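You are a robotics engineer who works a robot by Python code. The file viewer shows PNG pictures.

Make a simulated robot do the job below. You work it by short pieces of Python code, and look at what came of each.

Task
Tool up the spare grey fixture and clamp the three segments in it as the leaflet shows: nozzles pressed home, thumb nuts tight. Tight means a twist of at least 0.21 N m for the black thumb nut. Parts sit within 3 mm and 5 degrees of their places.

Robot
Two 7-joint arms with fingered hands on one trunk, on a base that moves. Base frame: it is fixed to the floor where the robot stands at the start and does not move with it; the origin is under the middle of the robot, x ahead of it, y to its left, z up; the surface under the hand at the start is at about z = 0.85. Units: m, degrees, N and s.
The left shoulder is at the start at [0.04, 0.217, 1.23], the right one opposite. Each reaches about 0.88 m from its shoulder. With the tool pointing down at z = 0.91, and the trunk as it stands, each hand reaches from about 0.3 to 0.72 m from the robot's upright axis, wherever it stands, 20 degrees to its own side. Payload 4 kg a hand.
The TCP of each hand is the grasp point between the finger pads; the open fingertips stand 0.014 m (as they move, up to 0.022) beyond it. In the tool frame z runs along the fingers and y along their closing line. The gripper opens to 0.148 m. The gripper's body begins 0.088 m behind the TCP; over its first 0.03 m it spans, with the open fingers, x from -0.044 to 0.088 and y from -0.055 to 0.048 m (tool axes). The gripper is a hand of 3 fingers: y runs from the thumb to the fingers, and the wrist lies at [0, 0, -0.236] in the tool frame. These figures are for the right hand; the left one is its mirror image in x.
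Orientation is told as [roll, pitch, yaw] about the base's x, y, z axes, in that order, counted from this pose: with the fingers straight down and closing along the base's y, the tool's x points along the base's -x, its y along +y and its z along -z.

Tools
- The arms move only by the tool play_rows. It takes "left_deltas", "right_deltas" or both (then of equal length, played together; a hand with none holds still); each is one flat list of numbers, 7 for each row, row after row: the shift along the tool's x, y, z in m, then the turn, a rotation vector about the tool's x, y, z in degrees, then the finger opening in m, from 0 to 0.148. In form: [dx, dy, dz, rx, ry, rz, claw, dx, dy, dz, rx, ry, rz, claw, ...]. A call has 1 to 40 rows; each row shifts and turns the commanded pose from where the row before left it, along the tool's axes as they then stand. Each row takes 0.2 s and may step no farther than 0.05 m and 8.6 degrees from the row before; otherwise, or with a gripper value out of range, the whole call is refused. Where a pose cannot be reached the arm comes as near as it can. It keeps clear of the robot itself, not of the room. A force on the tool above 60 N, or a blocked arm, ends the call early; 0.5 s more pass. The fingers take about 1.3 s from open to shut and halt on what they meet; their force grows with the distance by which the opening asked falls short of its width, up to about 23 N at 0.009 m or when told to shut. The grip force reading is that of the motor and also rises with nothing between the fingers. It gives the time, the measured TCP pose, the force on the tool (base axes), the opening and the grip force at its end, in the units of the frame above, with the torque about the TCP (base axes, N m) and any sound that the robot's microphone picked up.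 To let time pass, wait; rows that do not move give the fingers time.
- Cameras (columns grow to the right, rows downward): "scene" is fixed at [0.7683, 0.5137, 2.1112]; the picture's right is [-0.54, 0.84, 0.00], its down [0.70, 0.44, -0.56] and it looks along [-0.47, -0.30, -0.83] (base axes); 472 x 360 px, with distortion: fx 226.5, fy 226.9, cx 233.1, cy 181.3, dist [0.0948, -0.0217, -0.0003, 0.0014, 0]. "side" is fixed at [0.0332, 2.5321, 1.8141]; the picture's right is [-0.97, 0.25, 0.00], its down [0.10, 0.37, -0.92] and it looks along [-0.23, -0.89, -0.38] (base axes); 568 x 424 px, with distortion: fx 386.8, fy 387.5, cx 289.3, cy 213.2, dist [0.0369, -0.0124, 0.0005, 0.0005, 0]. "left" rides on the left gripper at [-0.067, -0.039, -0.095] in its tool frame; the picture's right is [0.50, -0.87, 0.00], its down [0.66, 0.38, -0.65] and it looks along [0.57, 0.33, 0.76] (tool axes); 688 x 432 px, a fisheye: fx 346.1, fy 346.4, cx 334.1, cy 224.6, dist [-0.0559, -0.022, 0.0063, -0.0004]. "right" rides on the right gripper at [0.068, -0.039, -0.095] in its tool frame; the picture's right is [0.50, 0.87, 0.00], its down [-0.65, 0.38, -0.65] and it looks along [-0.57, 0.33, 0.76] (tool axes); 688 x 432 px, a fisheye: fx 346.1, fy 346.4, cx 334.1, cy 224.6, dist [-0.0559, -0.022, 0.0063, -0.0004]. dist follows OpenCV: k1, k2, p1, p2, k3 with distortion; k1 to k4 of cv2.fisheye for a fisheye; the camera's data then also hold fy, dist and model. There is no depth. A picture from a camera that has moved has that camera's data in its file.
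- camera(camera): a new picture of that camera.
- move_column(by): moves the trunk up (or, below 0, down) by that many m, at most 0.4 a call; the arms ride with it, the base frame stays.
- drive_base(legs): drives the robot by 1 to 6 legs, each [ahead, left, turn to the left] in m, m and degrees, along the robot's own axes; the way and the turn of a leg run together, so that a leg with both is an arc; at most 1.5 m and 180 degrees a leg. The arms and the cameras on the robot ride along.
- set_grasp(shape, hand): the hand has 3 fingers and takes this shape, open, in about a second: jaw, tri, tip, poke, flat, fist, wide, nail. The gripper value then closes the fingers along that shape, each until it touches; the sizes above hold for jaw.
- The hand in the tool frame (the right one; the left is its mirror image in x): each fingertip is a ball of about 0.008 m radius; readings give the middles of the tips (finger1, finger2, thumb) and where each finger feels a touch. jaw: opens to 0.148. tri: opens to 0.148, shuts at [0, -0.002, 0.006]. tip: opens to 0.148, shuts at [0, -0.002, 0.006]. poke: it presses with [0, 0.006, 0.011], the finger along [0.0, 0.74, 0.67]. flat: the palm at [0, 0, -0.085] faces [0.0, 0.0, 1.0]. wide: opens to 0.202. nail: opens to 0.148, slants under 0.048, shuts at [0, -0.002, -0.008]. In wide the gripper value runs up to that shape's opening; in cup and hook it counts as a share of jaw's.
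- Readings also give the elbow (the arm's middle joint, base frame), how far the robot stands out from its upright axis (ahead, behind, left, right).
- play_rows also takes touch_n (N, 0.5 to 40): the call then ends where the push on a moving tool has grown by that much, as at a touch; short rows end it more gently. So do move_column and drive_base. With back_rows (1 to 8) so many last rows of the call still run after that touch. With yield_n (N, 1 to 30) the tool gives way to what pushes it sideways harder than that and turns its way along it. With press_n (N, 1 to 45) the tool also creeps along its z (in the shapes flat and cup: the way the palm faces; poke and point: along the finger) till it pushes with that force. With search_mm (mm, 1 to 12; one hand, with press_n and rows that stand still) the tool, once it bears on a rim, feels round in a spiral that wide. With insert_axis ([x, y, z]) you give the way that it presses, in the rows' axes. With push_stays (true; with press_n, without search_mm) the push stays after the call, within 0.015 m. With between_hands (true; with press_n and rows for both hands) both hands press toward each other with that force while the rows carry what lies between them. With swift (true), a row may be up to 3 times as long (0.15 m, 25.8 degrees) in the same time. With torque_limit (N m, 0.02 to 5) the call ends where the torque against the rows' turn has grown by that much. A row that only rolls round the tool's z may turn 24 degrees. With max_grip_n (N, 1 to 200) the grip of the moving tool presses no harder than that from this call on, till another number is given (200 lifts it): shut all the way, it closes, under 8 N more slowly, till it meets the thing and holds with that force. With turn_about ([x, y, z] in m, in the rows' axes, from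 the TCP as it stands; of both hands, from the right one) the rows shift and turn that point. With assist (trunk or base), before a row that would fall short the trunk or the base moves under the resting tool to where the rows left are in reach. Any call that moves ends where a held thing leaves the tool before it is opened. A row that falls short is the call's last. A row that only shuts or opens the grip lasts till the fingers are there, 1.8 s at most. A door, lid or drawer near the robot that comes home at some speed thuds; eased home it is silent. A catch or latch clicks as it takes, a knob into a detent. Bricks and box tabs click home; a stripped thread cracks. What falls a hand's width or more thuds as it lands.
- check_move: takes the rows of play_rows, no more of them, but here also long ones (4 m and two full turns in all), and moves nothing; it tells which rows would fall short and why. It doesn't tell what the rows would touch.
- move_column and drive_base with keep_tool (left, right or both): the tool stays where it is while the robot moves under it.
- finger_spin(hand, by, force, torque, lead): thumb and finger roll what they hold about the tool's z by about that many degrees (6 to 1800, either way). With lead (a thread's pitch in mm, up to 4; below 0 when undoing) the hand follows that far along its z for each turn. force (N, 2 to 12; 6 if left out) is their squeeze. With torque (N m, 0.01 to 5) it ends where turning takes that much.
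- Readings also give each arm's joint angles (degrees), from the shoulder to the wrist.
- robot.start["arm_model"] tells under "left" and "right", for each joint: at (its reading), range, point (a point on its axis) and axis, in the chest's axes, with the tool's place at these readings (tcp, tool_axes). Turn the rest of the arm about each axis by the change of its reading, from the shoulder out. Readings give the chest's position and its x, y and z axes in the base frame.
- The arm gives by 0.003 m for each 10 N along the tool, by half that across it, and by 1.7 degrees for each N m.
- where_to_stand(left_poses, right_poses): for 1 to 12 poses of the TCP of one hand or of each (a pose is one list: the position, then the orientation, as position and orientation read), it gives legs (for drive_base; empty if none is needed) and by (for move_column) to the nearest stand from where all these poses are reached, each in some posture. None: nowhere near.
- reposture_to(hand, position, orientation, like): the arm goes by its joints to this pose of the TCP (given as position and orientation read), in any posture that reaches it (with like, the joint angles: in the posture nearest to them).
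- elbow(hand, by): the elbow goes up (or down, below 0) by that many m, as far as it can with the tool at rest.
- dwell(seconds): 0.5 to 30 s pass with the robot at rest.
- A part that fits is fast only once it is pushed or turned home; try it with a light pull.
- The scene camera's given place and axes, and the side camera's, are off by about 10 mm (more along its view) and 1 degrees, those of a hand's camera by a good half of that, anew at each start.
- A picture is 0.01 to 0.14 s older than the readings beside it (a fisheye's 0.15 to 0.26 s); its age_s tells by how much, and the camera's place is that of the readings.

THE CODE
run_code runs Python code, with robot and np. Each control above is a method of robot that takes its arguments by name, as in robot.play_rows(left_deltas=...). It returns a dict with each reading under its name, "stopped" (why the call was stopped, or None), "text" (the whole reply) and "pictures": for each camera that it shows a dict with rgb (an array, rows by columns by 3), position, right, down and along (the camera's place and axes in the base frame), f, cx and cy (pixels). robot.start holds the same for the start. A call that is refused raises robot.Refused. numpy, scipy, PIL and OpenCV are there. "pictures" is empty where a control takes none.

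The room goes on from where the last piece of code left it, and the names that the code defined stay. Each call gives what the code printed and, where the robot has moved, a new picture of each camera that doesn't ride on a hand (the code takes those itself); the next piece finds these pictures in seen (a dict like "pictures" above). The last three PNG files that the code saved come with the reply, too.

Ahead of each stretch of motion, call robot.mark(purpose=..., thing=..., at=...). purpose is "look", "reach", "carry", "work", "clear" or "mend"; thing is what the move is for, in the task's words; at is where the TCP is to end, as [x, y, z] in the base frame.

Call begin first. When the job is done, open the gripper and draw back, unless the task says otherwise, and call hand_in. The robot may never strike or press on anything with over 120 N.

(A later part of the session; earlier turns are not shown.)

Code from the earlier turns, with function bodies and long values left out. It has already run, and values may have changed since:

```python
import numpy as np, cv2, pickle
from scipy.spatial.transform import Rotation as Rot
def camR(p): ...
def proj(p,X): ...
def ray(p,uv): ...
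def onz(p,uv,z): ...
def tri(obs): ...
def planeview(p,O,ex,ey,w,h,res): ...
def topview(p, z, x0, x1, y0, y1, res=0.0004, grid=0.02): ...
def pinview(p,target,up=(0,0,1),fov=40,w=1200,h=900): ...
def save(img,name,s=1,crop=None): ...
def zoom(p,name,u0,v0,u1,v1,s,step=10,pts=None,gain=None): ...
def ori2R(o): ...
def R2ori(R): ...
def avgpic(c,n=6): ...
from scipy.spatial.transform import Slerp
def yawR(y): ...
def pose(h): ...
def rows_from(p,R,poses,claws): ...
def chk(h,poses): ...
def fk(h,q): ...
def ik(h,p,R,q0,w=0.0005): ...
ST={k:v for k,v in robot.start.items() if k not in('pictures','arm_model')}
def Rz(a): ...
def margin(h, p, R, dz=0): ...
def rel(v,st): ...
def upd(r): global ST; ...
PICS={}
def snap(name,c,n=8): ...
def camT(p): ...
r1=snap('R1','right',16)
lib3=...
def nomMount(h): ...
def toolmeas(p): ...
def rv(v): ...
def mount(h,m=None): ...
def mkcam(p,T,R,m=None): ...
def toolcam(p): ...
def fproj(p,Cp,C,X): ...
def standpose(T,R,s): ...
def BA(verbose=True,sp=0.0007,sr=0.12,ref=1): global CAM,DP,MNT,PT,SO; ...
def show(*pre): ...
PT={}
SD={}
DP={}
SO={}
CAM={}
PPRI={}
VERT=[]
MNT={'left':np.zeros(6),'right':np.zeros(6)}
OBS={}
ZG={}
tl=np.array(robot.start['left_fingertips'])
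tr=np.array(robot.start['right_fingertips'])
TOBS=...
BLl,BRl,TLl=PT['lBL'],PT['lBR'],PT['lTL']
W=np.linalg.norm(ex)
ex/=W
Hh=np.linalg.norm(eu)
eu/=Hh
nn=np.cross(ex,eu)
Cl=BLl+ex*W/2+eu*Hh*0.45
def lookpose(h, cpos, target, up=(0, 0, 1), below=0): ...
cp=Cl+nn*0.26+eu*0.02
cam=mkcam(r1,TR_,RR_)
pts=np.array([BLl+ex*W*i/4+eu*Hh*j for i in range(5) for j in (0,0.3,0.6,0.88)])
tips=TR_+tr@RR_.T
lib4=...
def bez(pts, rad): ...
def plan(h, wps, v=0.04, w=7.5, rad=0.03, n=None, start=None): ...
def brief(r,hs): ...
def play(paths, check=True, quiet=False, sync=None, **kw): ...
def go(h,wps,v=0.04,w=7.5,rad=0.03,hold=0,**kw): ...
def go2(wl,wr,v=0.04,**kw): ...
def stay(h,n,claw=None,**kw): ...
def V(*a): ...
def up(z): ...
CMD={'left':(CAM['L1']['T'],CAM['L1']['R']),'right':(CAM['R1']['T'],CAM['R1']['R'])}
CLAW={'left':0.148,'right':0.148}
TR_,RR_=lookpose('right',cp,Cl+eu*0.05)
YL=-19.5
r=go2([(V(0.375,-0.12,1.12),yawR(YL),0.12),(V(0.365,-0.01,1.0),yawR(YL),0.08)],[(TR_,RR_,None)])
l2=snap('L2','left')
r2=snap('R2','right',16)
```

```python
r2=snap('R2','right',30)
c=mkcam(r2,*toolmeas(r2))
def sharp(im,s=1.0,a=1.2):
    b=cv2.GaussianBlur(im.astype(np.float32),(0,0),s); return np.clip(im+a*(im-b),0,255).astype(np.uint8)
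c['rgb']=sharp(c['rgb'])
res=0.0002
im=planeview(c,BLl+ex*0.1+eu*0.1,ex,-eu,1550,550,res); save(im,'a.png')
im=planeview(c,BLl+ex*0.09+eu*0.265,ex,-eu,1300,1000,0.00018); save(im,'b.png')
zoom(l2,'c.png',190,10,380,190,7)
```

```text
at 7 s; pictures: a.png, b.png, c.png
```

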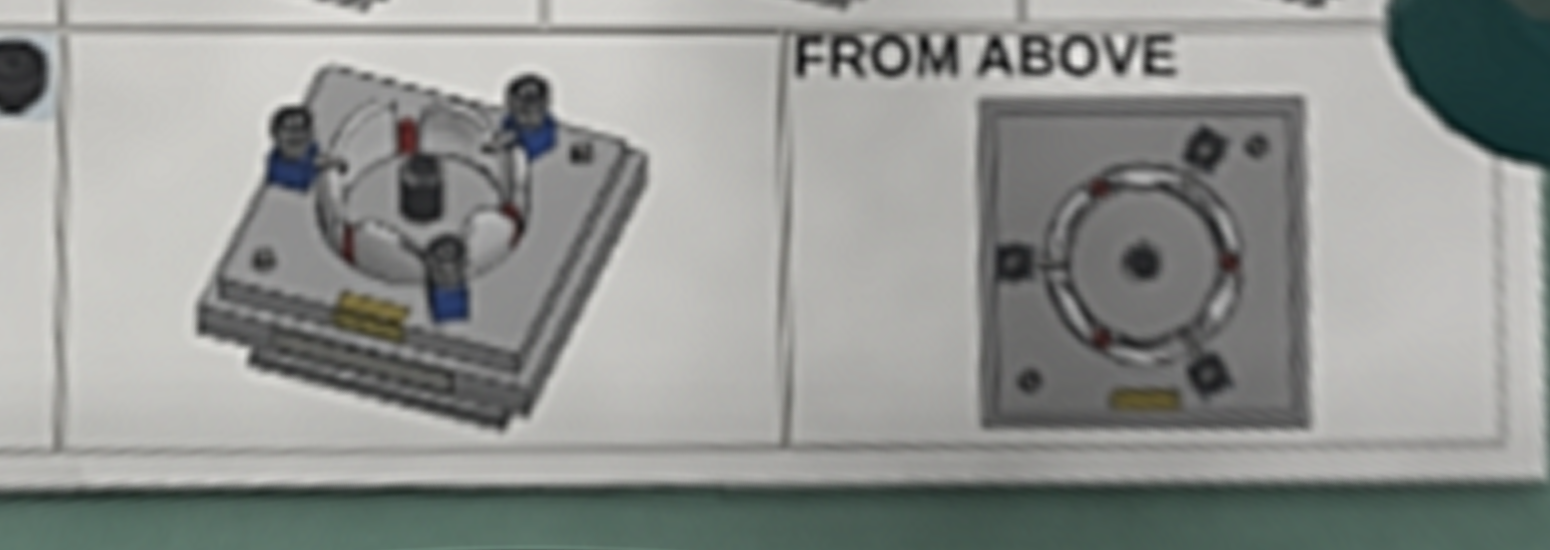

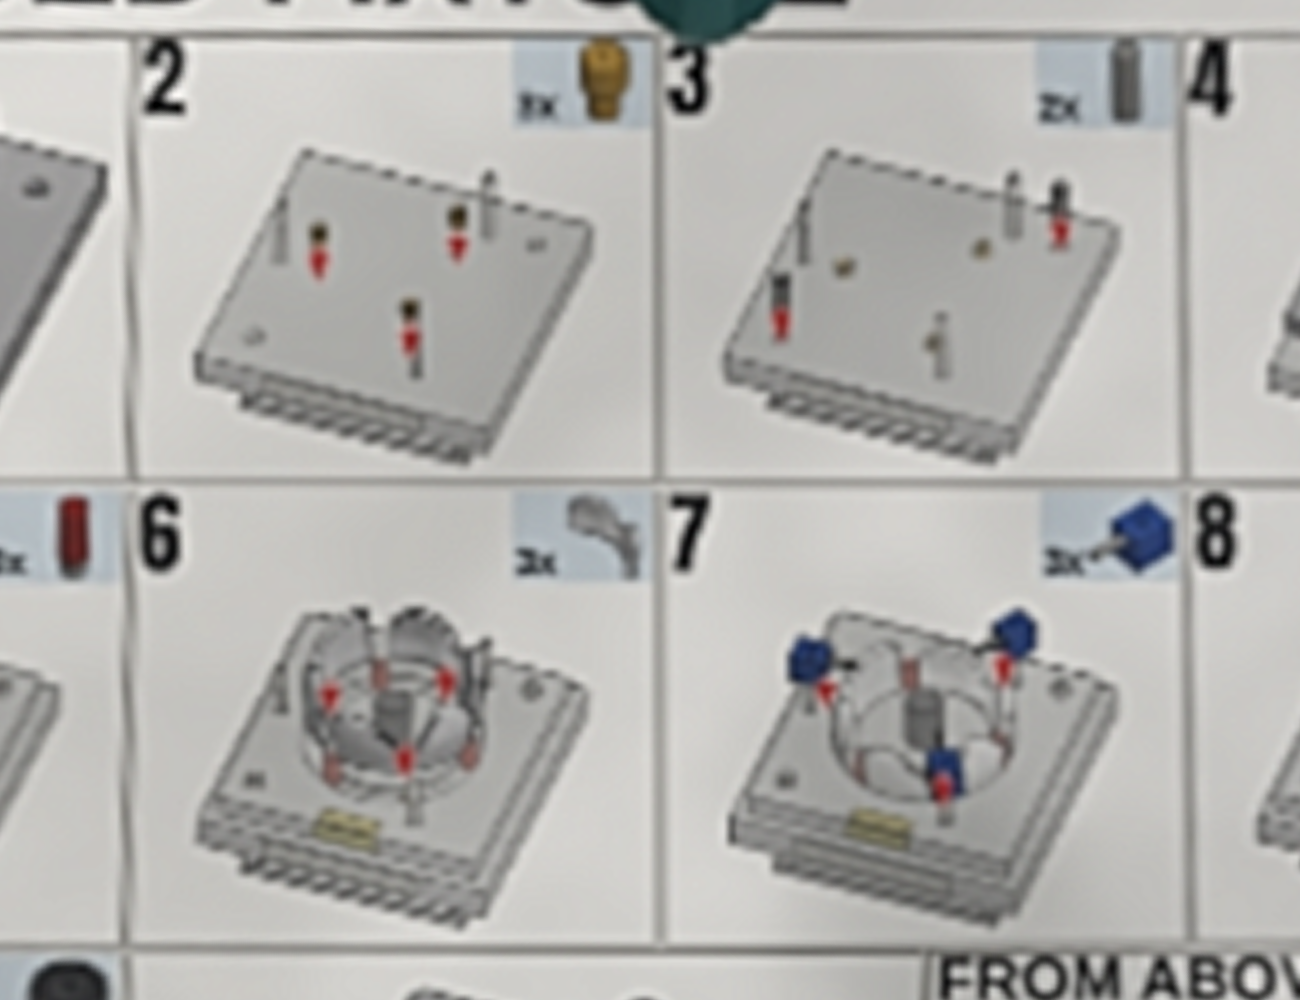

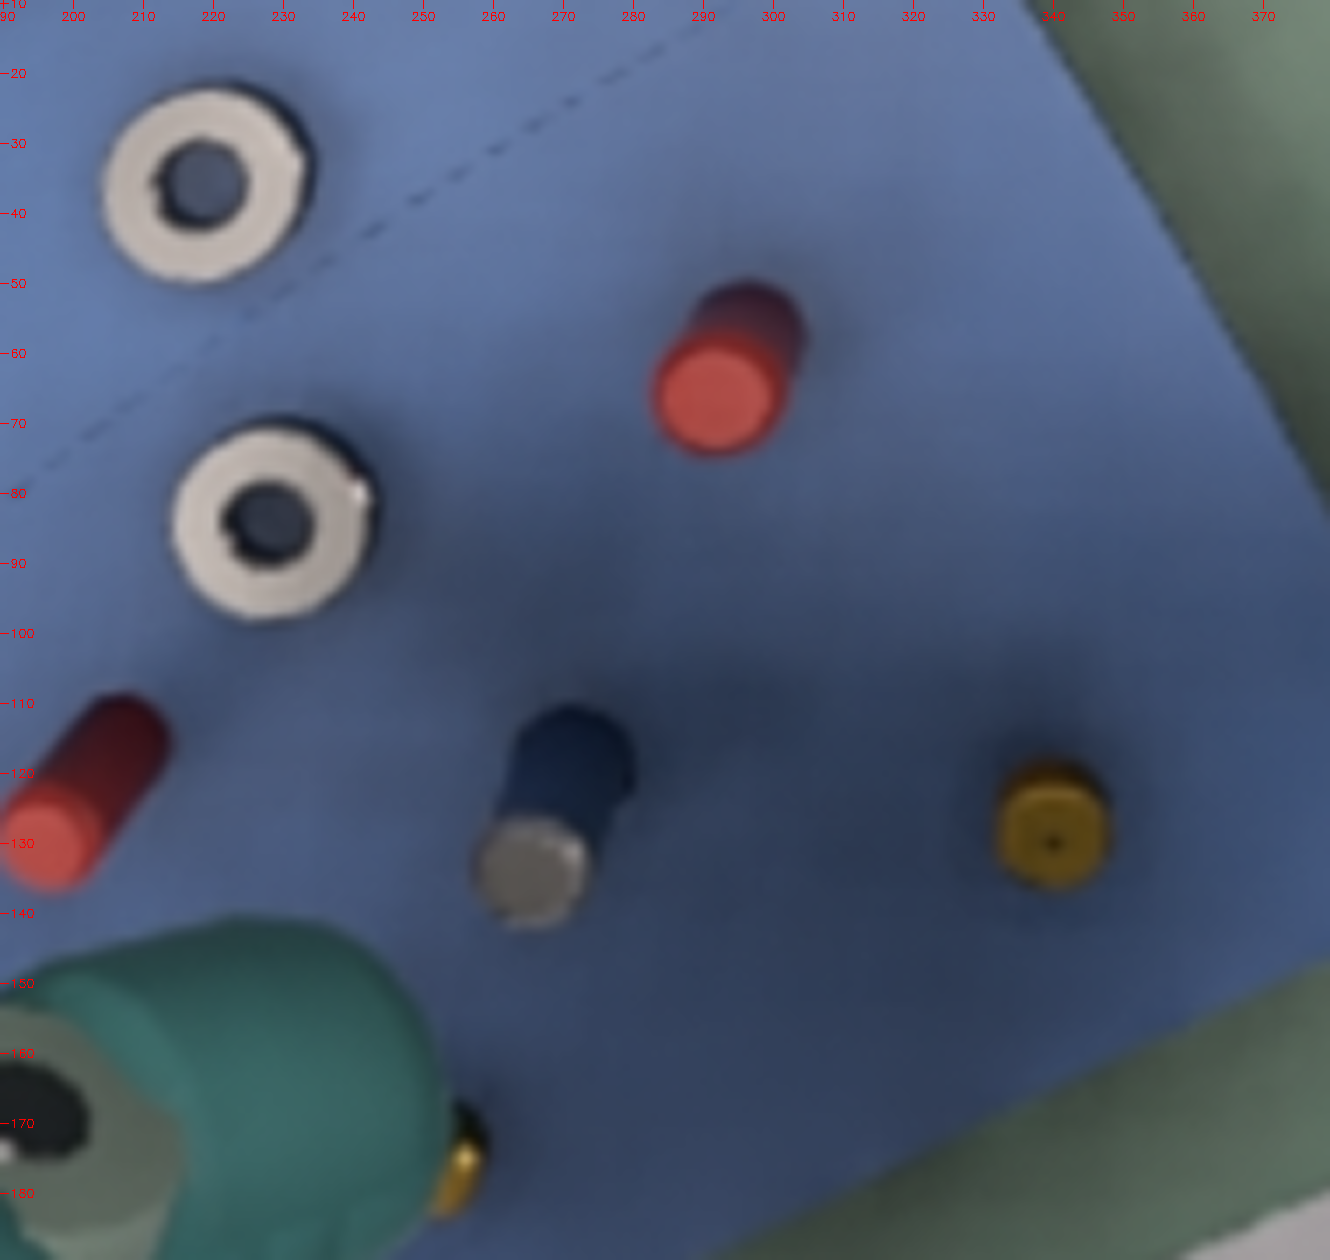

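```python
lib5=r'''
from scipy.ndimage import map_coordinates, gaussian_filter
def camof(k):
    if k in CAM: return CAM[k]
    p=PICS[k]; T,R=toolmeas(p)
    if p['stand'] in SO: T,R=standpose(T,R,SO[p['stand']])
    return mkcam(p,T,R)
def samp(img,uv):
    return np.stack([map_coordinates(img[...,i],[uv[...,1],uv[...,0]],order=3,mode='nearest',prefilter=False) for i in range(3)],-1)
def fitcirc(c,X,r,win=0.003,fixr=False,arc=None,ax=None,sign=0):
    # circle of radius about r, level (or normal to ax), near X: best centre in its plane
    img=c['rgb'].astype(np.float32); X=np.array(X,float)
    ax=np.array([0,0,1.]) if ax is None else np.array(ax); e1=np.cross([0,1,0],ax); e1/=np.linalg.norm(e1); e2=np.cross(ax,e1)
    a=np.linspace(0,2*np.pi,72,endpoint=False)
    if arc is not None: a=np.radians(np.linspace(arc[0],arc[1],60))
    E=np.cos(a)[:,None]*e1+np.sin(a)[:,None]*e2
    px=np.linalg.norm(X-c['position'])/c['f']; dl=0.7*px
    def score(d):
        C=X+d[0]*e1+d[1]*e2; rr=r if fixr else d[2]
        A=samp(img,proj(c,C+(rr+dl)*E)); B=samp(img,proj(c,C+(rr-dl)*E))
        g=np.linalg.norm(A-B,axis=-1) if sign==0 else np.maximum(0,sign*(B-A).mean(-1))
        return -np.mean(np.sqrt(g+1))
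    st=max(0.6*px,win/9); g=np.arange(-win,win+1e-9,st)
    best=min(((score([i,j,r]),i,j) for i in g for j in g))
    from scipy.optimize import minimize
    x0=np.array([best[1],best[2],r]); 
    s=minimize(lambda d:score(d/1000)+(0 if abs(d[2]/1000-r)<0.25*r else 1),x0*1000,method='Nelder-Mead',options=dict(xatol=0.005,fatol=1e-4,initial_simplex=np.vstack([x0*1000,x0*1000+np.eye(3)*px*400])))
    d=s.x/1000; return X+d[0]*e1+d[1]*e2,(r if fixr else d[2]),-s.fun
def circpts(X,r,n=48):
    a=np.linspace(0,2*np.pi,n,endpoint=False); return np.array(X)+r*np.stack([np.cos(a),np.sin(a),0*a],1)
def tile(c,X,r,label,size=220,pts=None,half=None):
    uv=proj(c,X); px=np.linalg.norm(X-c['position'])/c['f']; hw=half or max(8,2.0*r/px); s=size/(2*hw)
    M=np.array([[s,0,size/2-s*uv[0]],[0,s,size/2-s*uv[1]]])
    im=cv2.warpAffine(c['rgb'],M,(size,size),flags=cv2.INTER_CUBIC)
    for q in proj(c,np.vstack([circpts(X,r,24),X] if pts is None else pts)):
        q=M@np.r_[q,1]; cv2.circle(im,(int(round(q[0])),int(round(q[1]))),1,(0,255,0),-1)
    cv2.putText(im,label,(3,13),0,0.42,(255,255,0),1); return im
def montage(ts,name,cols=6):
    ts=list(ts)
    cols=min(cols,len(ts))
    while len(ts)%cols: ts.append(np.zeros_like(ts[0]))
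    save(np.vstack([np.hstack(ts[i:i+cols]) for i in range(0,len(ts),cols)]),name)
def measure(k,names,win=0.003,name='m.png',sig=0.35,ts=None,fixr=False):
    c=camof(k); out=[] if ts is None else ts; OBS.setdefault(k,{})
    for n in names.split():
        r0=RAD[n]; uv=proj(c,PT[n])
        if not(5<uv[0]<683 and 5<uv[1]<427): print(k,n,'out of view'); continue
        X,r,s=fitcirc(c,PT[n],r0,win,fixr=fixr,sign=SGN.get(n,0))
        OBS[k][n]=tuple(proj(c,X))+(sig,)
        out.append(tile(c,X,r,'%s %s d%.1f %.1f,%.1f'%(k,n,r*2000,*((X-PT[n])[:2]*1000))))
    if ts is None and out: montage(out,name)
    return out
'''
open('lib5.py','w').write(lib5); exec(lib5)
RAD={};SGN={}
for ns,r_,sg in (('wA wB wC',0.0105,1),('N1 N2 N3',0.0035,-1),('rA rB rC',0.005,1),('DA DB',0.0055,1),('nzA nzB nzC',0.0053,0),('d1 d2',0.0062,-1),('h1 h2 h3',0.004,-1),('pg1 pg2 pg3 pg4 pg5',0.0025,1),('s1 s2 s3',0.0038,0),('pd1 pd2',0.0062,-1),('ps1 ps2 ps3',0.0044,-1)):
    for n in ns.split(): RAD[n]=r_; SGN[n]=sg
measure('L2','wA wB wC N1 N2 rA rB rC DB nzC d1 pg1 pg2 pg3 pg5',0.004,'a.png')
ts=[]
measure('L1','wB wC h1 h2 h3 d1 pd1 pd2 ps1 ps2 ps3',0.002,ts=ts)
measure('L0','wA wB wC N1 N2 N3 rA rB rC h1 h2 h3 d1',0.002,ts=ts)
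montage(ts,'b.png')
zoom(PICS['R2'],'c.png',540,0,688,180,7)
```

```text
at 7 s; pictures: a.png, b.png, c.png
```

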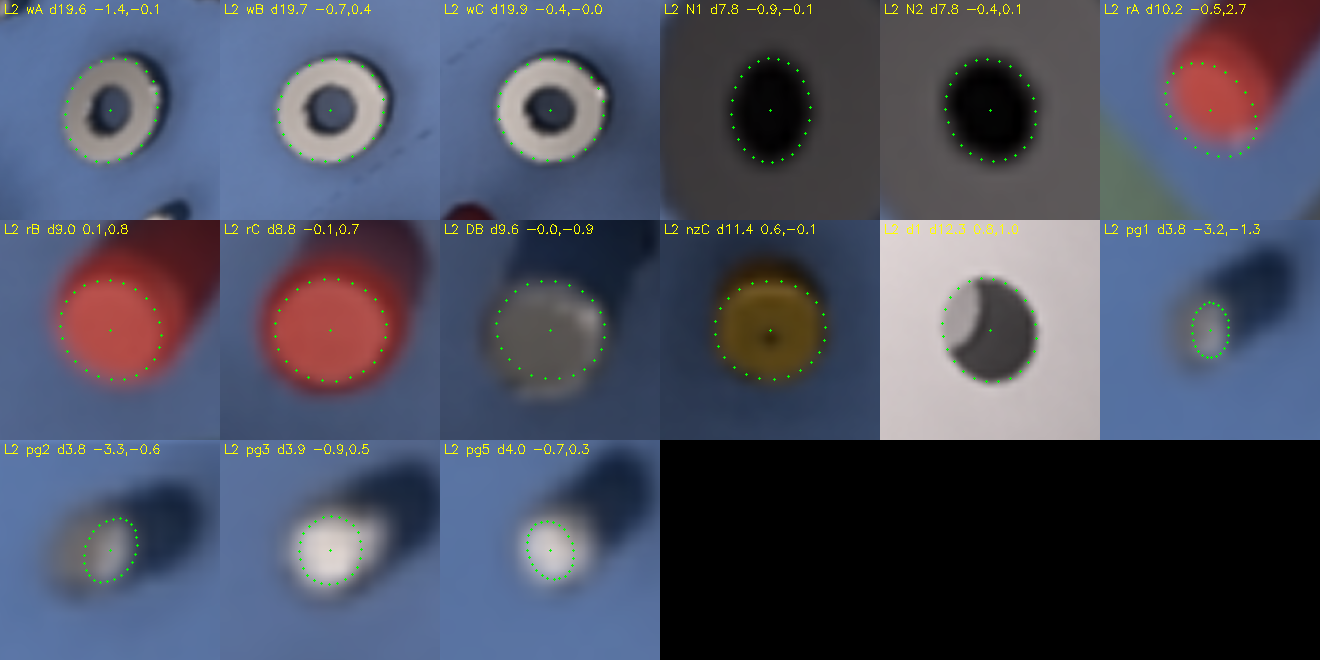

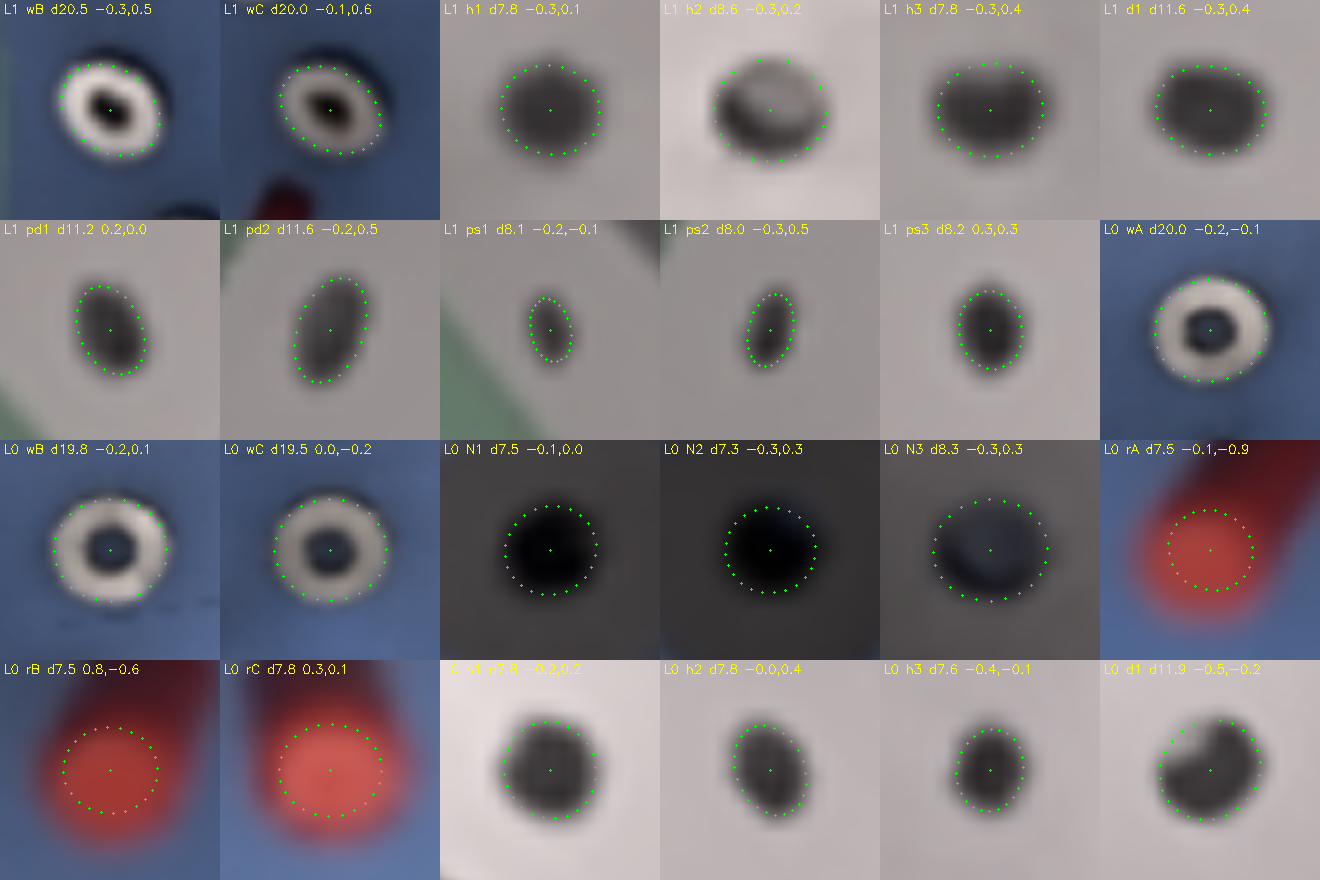

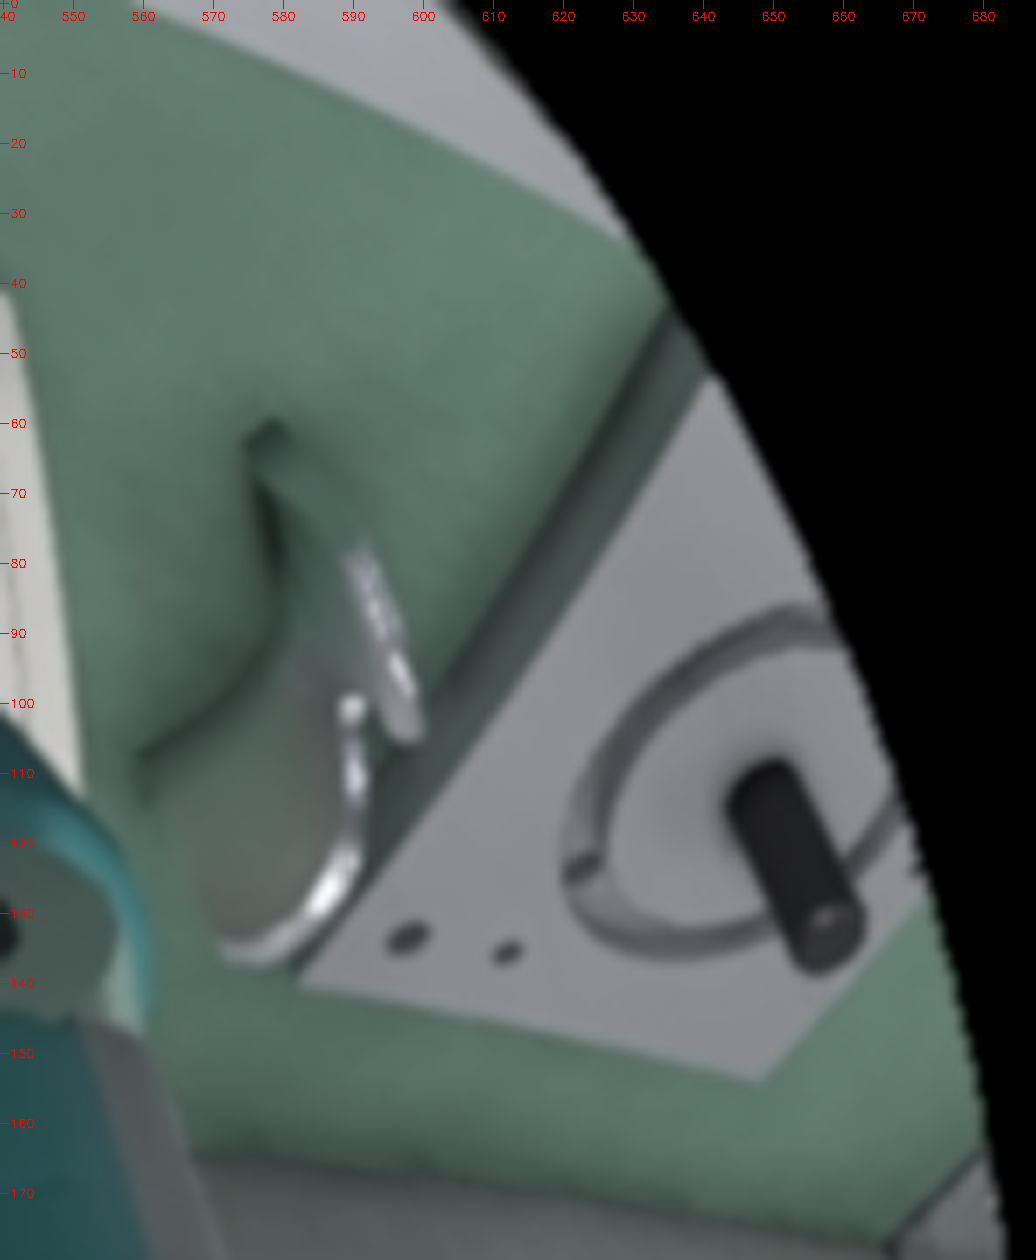

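```python
for n in ('pg1','pg2','pg3','pg5','rA'): OBS['L2'].pop(n)
OBS['L2'].update(nzC=(340,129.8,.4),DB=(264.8,134.3,.7),cFL=(485.5,114.5,.8),tFR=(405.5,133.5,.8),tBL=(43,79,.8))
for k in ('L0','L1','R0'):
    for n in list(OBS[k]):
        if n.startswith(('pg','r','D','nz')): OBS[k][n]=tuple(OBS[k][n][:2])+(0.7,)
OBS['R2']=dict(pd2=(597.7,133.5),ps2=(612,135.6),pBR=(582,140,.7),pBL=(648.5,154,.7),lBL=(541,41.5,.8),lBR=(125,44,1),k1=(58.3,26.4,.7))
OBS['R1']['k1']=(178,227.8,.6)
BA(); show()
```

```text
cost 518.8 it 11
left mount mm [-8.7 -0.3 -2. ] deg [-0.02  0.12 -0.24] sd [0.8 0.9 1. ] [0.15 0.18 0.15]
right mount mm [2.7 7.  0.4] deg [ 0.19  1.05 -0.05] sd [0.8 0.8 0.9] [0.14 0.15 0.14]
stand 0 [ 0.5   1.44 -0.13]
L1 rms 0.33 d [-0.2 -0.5  0.5] [ 0.04  0.06 -0.04] []
R1 rms 15.3 d [-0.2 -0.1 -0.3] [-0.02  0.01 -0.09] [('k1', [1.4, -89.1])]
L2 rms 0.39 d [0.2 0.1 0. ] [-0.01 -0.07 -0.01] []
R2 rms 23.64 d [0.1 0.5 0.3] [-0.06  0.03  0.19] [('k1', [0.9, 88.4])]
toolleft [ 0.5  0.6 -0.9 -1.2 -0.8  0.4]
toolright [ 0.2  0.8 -0.8  0.  -0.9 -0.2]
DA [0.4213 0.1068 0.8929] [1.4 1.8 1.9]
DB [0.3948 0.0321 0.8929] [1.2 1.5 1.9]
N1 [0.5376 0.072  0.8862] [1.3 1.5 1.7]
N2 [0.4865 0.074  0.8862] [1.2 1.5 1.7]
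N3 [ 0.5081 -0.0162  0.8862] [1.2 1.3 1.7]
cBL [ 0.5202 -0.1508  0.9217] [1.3 1.3 1.2]
cBR [ 0.4472 -0.3573  0.9217] [1.3 1.1 1.2]
cFL [ 0.3139 -0.0777  0.9218] [1.1 1.1 1.2]
cFR [ 0.241  -0.2837  0.9217] [1.3 1.1 1.2]
d1 [ 0.3334 -0.1179  0.9218] [1.  1.  1.2]
d2 [ 0.4272 -0.3166  0.9217] [1.1 0.9 1.2]
h1 [ 0.3997 -0.163   0.9217] [1.  1.  1.2]
h2 [ 0.4178 -0.2613  0.9217] [1.  0.9 1.2]
h3 [ 0.3236 -0.2275  0.9218] [1.  0.9 1.2]
k1 [ 0.3827 -0.7825  0.8778] [2.8 2.5 4.8]
lBL [ 0.5649 -0.2875  0.8585] [2.1 1.4 2.3]
lBR [ 0.4078 -0.6732  0.8585] [1.8 1.8 2.3]
lTL [ 0.6957 -0.3438  1.1181] [8.3 2.2 4.4]
nzA [0.4067 0.154  0.8746] [1.5 1.9 1.8]
nzB [0.3799 0.079  0.8746] [1.4 1.7 1.8]
nzC [0.353  0.0045 0.8747] [1.2 1.3 1.8]
pBL [ 0.8141 -0.0174  0.8702] [3.4 2.9 2.4]
pBR [ 0.7477 -0.2036  0.8702] [3.1 1.9 2.4]
pFL [0.6296 0.0505 0.8702] [2.2 3.  2.4]
pFR [ 0.5609 -0.1365  0.8702] [1.7 1.8 2.4]
pd1 [0.6419 0.0221 0.8702] [2.  2.6 2.4]
pd2 [ 0.7339 -0.1762  0.8702] [2.7 1.8 2.4]
pg1 [0.5757 0.0943 0.8769] [1.7 1.8 1.9]
pg2 [0.5489 0.019  0.8769] [1.5 1.6 1.9]
pg3 [0.4928 0.0388 0.8769] [1.4 1.6 1.9]
pg4 [ 0.4662 -0.036   0.8769] [1.2 1.4 1.9]
pg5 [0.5195 0.1141 0.8769] [1.6 1.9 1.9]
ps1 [0.7173 0.0038 0.8702] [2.5 2.7 2.4]
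ps2 [ 0.7429 -0.143   0.8702] [2.7 1.9 2.4]
ps3 [ 0.6034 -0.092   0.8702] [1.8 1.9 2.4]
rA [0.4632 0.1335 0.8917] [1.5 1.8 1.7]
rB [0.4364 0.0603 0.8917] [1.2 1.5 1.7]
rC [ 0.4095 -0.0158  0.8917] [1.1 1.2 1.7]
s1 [ 0.4097 -0.1358  0.9801] [1.  1.  1.2]
s2 [ 0.4367 -0.2832  0.9801] [0.9 0.9 1.2]
s3 [ 0.2956 -0.2329  0.98  ] [1.  1.  1.2]
tBL [0.6168 0.121  0.8676] [1.8 1.9 2. ]
tFL [0.3919 0.2025 0.8676] [1.6 2.2 2. ]
tFR [ 0.3125 -0.0234  0.8676] [1.4 1.3 2. ]
wA [0.5146 0.0268 0.8731] [1.2 1.4 1.6]
wB [4.627e-01 7.000e-04 8.731e-01] [1.1 1.3 1.6]
wC [0.4361 0.0264 0.8731] [1.2 1.3 1.6]
at 7 s; pictures: none, as the robot has not moved
```

```python
OBS['R2']['k2']=OBS['R2'].pop('k1'); OBS['R1']['k2']=(223.7,140.5,.5); OBS['R0']['k1']=(62.5,31.5,1.5); PT.pop('k1')
BA(); show('k','nz','h','t','d','l')
TH=-19.7
def tab(X): return (Rz(-TH)@np.array(X)).round(4)
for n in ('k1','k2','lBL','lBR','lTL','tFL','tFR','tBL','cFL','cFR','cBR','cBL','d1','d2','h1','h2','h3','s1','s2','s3','pd1','pd2','ps1','ps2','ps3'): print(n,tab(PT[n]))
save(topview(CAM['R1'],0.853,-0.05,0.6,-0.95,-0.35,0.0005,0.05),'a.png')
```

```text
cost 55.9 it 3
left mount mm [-8.8 -0.4 -2.4] deg [ 0.06  0.03 -0.2 ] sd [0.8 0.9 1. ] [0.15 0.18 0.15]
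right mount mm [ 3.6  7.  -0.6] deg [0.33 0.99 0.11] sd [0.8 0.8 0.9] [0.14 0.15 0.14]
stand 0 [ 0.53  1.08 -0.05]
L1 rms 0.33 d [-0.2 -0.6  0.8] [ 0.05  0.05 -0.03] []
R1 rms 0.34 d [ 0.1 -0.2  0.1] [-0.04 -0.05  0.05] []
L2 rms 0.37 d [ 0.4  0.1 -0.2] [-0.01 -0.08  0.01] []
R2 rms 0.34 d [-0.3  0.6 -0.2] [0.08 0.03 0.01] []
toolleft [ 0.7  0.8 -0.8 -1.2 -1.   0.5]
toolright [-0.3  0.9 -0.6 -0.2 -0.2  0.1]
d1 [ 0.3339 -0.1184  0.9217] [1.  1.  1.2]
d2 [ 0.4278 -0.3173  0.9217] [1.1 0.9 1.2]
h1 [ 0.4002 -0.1635  0.9217] [1.  1.  1.2]
h2 [ 0.4182 -0.2619  0.9217] [1.  0.9 1.2]
h3 [ 0.324  -0.2281  0.9217] [1.  0.9 1.2]
k1 [ 0.4996 -0.807   0.8821] [5.3 3.9 6.3]
k2 [ 0.3209 -0.6994  0.8756] [1.5 1.5 2.1]
lBL [ 0.5656 -0.2879  0.8581] [2.1 1.4 2.2]
lBR [ 0.407  -0.6741  0.8581] [1.7 1.8 2.2]
lTL [ 0.6963 -0.3442  1.1191] [8.3 2.2 4.4]
nzA [0.4073 0.1539 0.8739] [1.5 1.9 1.8]
nzB [0.3804 0.0787 0.8739] [1.4 1.6 1.8]
nzC [0.3534 0.0042 0.8739] [1.2 1.3 1.8]
tBL [0.6179 0.121  0.8669] [1.8 1.9 2. ]
tFL [0.3925 0.2022 0.8669] [1.6 2.2 2. ]
tFR [ 0.3128 -0.0238  0.8669] [1.4 1.3 2. ]
k1 [ 0.7424 -0.5913  0.8821]
k2 [ 0.5379 -0.5503  0.8756]
lBL [ 0.6295 -0.0803  0.8581]
lBR [ 0.6104 -0.4975  0.8581]
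lTL [ 0.7716 -0.0894  1.1191]
tFL [0.3013 0.3227 0.8669]
tFR [0.3025 0.083  0.8669]
tBL [0.5409 0.3222 0.8669]
cFL [0.3223 0.0324 0.9217]
cFR [ 0.3229 -0.1863  0.9217]
cBR [ 0.5424 -0.1862  0.9217]
cBL [0.5414 0.0331 0.9217]
d1 [0.3542 0.0011 0.9217]
d2 [ 0.5098 -0.1545  0.9217]
h1 [ 0.4319 -0.019   0.9217]
h2 [ 0.4821 -0.1056  0.9217]
h3 [ 0.3819 -0.1055  0.9217]
s1 [0.432  0.0101 0.9801]
s2 [ 0.5072 -0.1198  0.9801]
s3 [ 0.3571 -0.12    0.9801]
pd1 [0.598  0.2373 0.8697]
pd2 [0.752  0.0816 0.8697]
ps1 [0.6753 0.2456 0.8697]
ps2 [0.7493 0.116  0.8697]
ps3 [0.6002 0.1168 0.8697]
at 7 s; pictures: a.png
```

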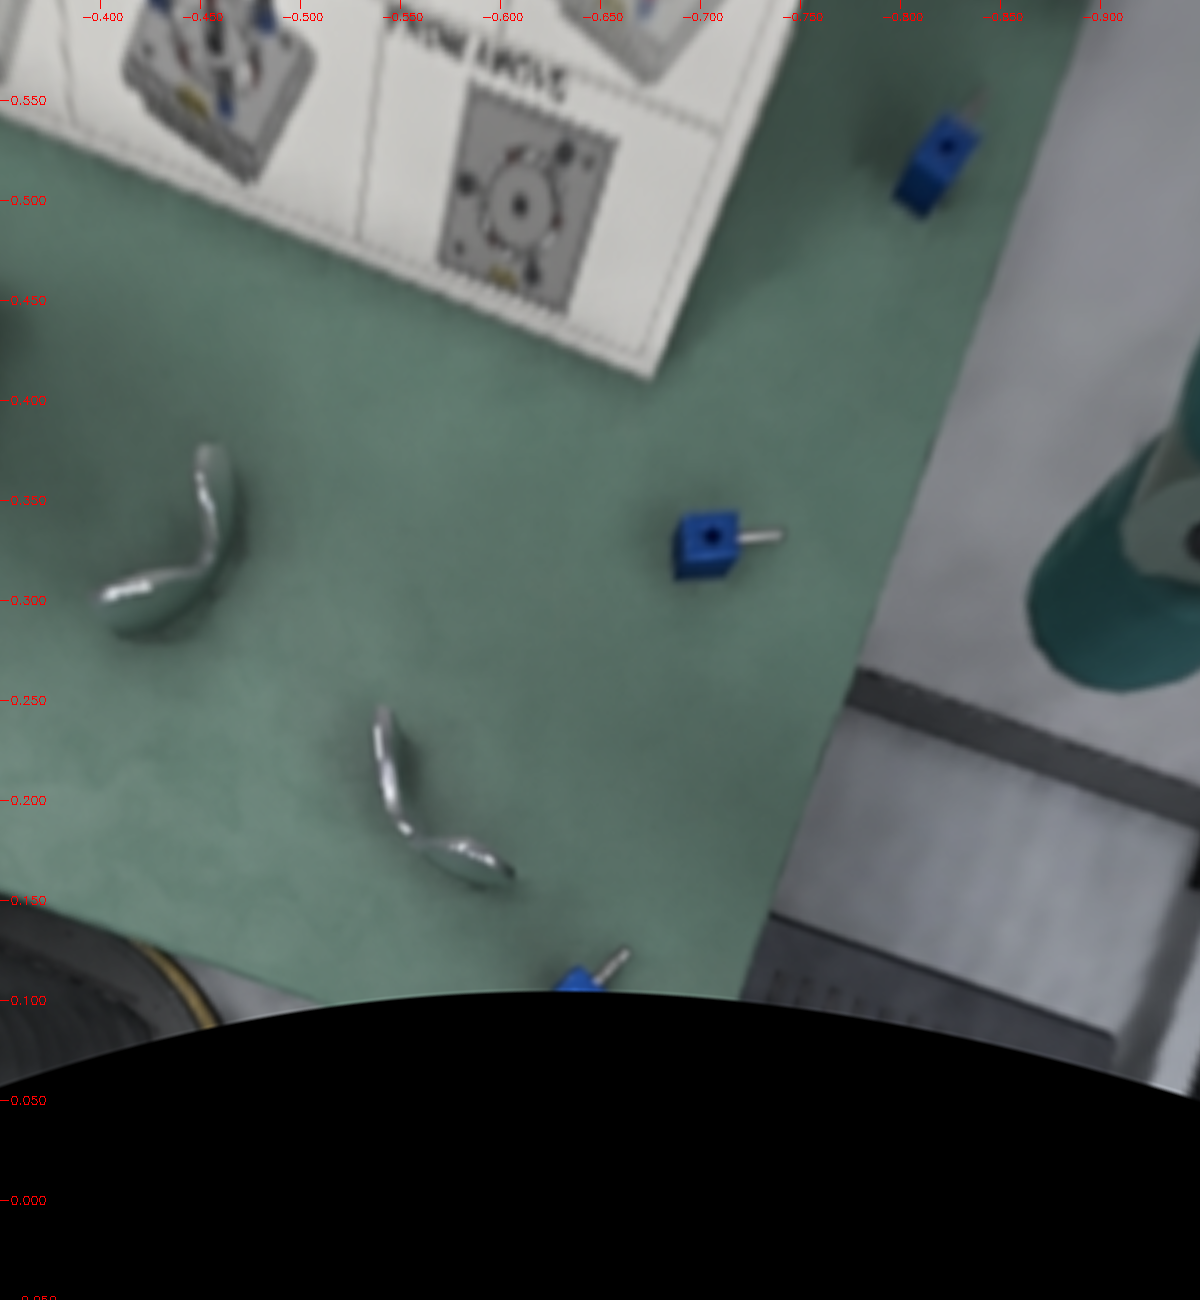

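```python
robot.mark(purpose='reach',thing='nozzle',at=[0.353,0.004,0.875])
CMD['left']=(CAM['L2']['T']*0.5+CMD['left'][0]*0.5,CMD['left'][1])
nz=PT['nzC']
r=go2([(V(nz[0],nz[1],0.93),yawR(YL),0.04),(V(nz[0],nz[1],0.905),yawR(YL),0.024)],[(V(0.20,-0.56,1.19),yawR(-15),None)])
l3=snap('L3','left'); r3=snap('R3','right')
save(l3['rgb'],'a.png',2); save(r3['rgb'],'b.png',2)
```

```text
t 9.3 stopped: None
 left pos [0.3517, 0.0036, 0.9068] ori [0.0, -0.1, -19.5] F [0.0, 0.6, 0.4] Tq [0.02, 0.03, -0.04] w 0.0231 grip 0.1 q [74.2, 55.7, -91.8, 140.1, -140.9, 105.8, -33.6]
   cmd [0.3534 0.0042 0.905 ] [  0.    0.  -19.5] tips [[-0.0161, 0.0083, -0.0093], [0.0163, 0.0101, -0.0087], [0.0005, -0.0198, -0.0089]]
 right pos [0.199, -0.5588, 1.1915] ori [0.2, 0.0, -15.0] F [-1.2, 0.2, -0.3] Tq [-0.03, -0.01, -0.02] w 0.148 grip 0.0 q [-31.0, 125.3, 45.8, 106.3, -94.0, 109.0, 84.3]
   cmd [ 0.2  -0.56  1.19] [  0.   0. -15.] tips [[0.0715, 0.0411, 0.0057], [-0.0713, 0.0417, 0.0054], [0.0003, -0.0821, 0.0065]]
  > left joints allow a turn about the tool's z of: [170.0, -230.0]
  > right joints allow a turn about the tool's z of: [90.0, -250.0]
at 9 s; pictures: scene, side, a.png, b.png
```

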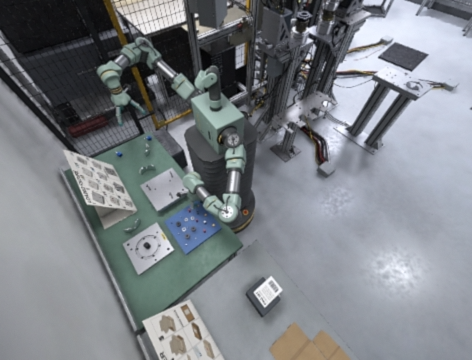

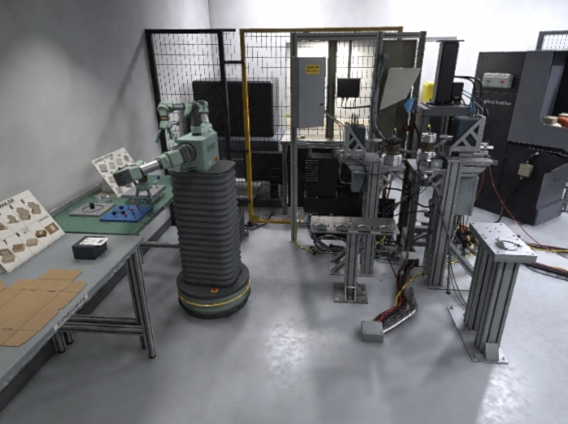

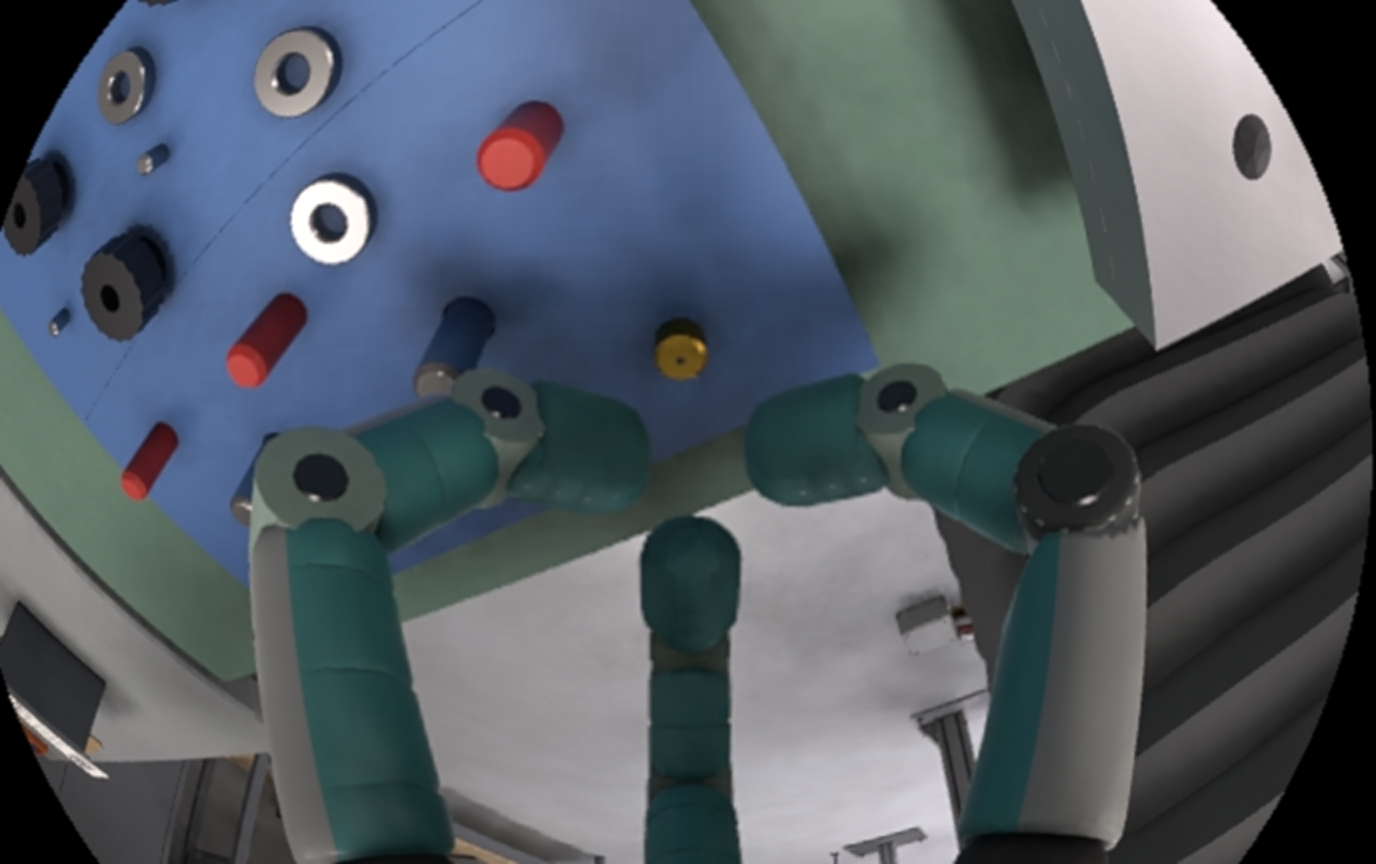

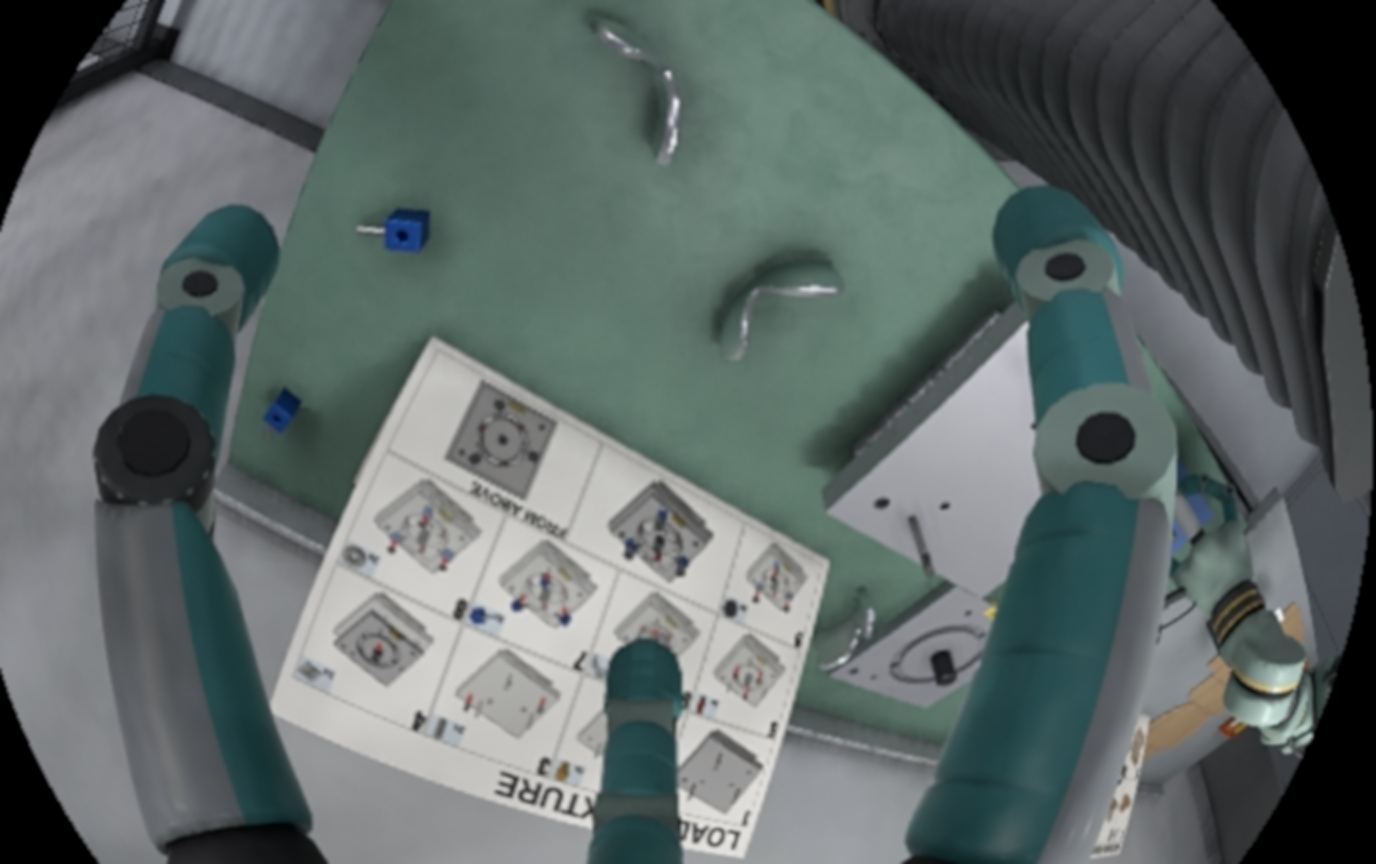

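```python
RAD.update(rA=.0044,rB=.0044,rC=.0044,wA=.01,wB=.01,wC=.01,N1=.0039,N2=.0039,N3=.0039,d1=.006,d2=.006)
measure('L3','wA wB wC N1 N2 rA rB rC nzC d1',0.003,'a.png')
zoom(l3,'b.png',200,130,480,340,5)
tc=toolcam(l3)
def onfinger(tc,uv,az,off):
    # intersect with plane through the tool axis at azimuth az, offset toward the camera
    e=V(np.cos(np.radians(az)),np.sin(np.radians(az)),0); n=V(-e[1],e[0],0); n*=np.sign(n@tc['position'])
    d=ray(tc,uv); t=(off-n@tc['position'])/(n@d); X=tc['position']+t*d; return np.round([X@e,X[2]],4)
for nm,pts in (('open',[((137.5,153),(124,238)),((552,154),(567,236))]),('.08',[((193,168),(137,237)),((486,184),(567,236))]),('nail .023',[((250.5,201),(160,238)),((448,198),(538,236))])):
    print(nm,[[onfinger(tc,q,az,o).tolist() for q,o in zip(pp_,(0.009,0.011))] for pp_,az in zip(pts,(150,270))])
```

```text
open [[[0.0756, -0.0193], [0.0639, -0.0508]], [[0.0771, -0.0189], [0.0643, -0.0502]]]
.08 [[[0.0577, -0.0151], [0.0612, -0.0489]], [[0.0524, -0.0191], [0.0643, -0.0502]]]
nail .023 [[[0.0376, -0.0185], [0.0561, -0.0464]], [[0.0399, -0.0181], [0.0575, -0.0464]]]
at 9 s; pictures: a.png, b.png
```

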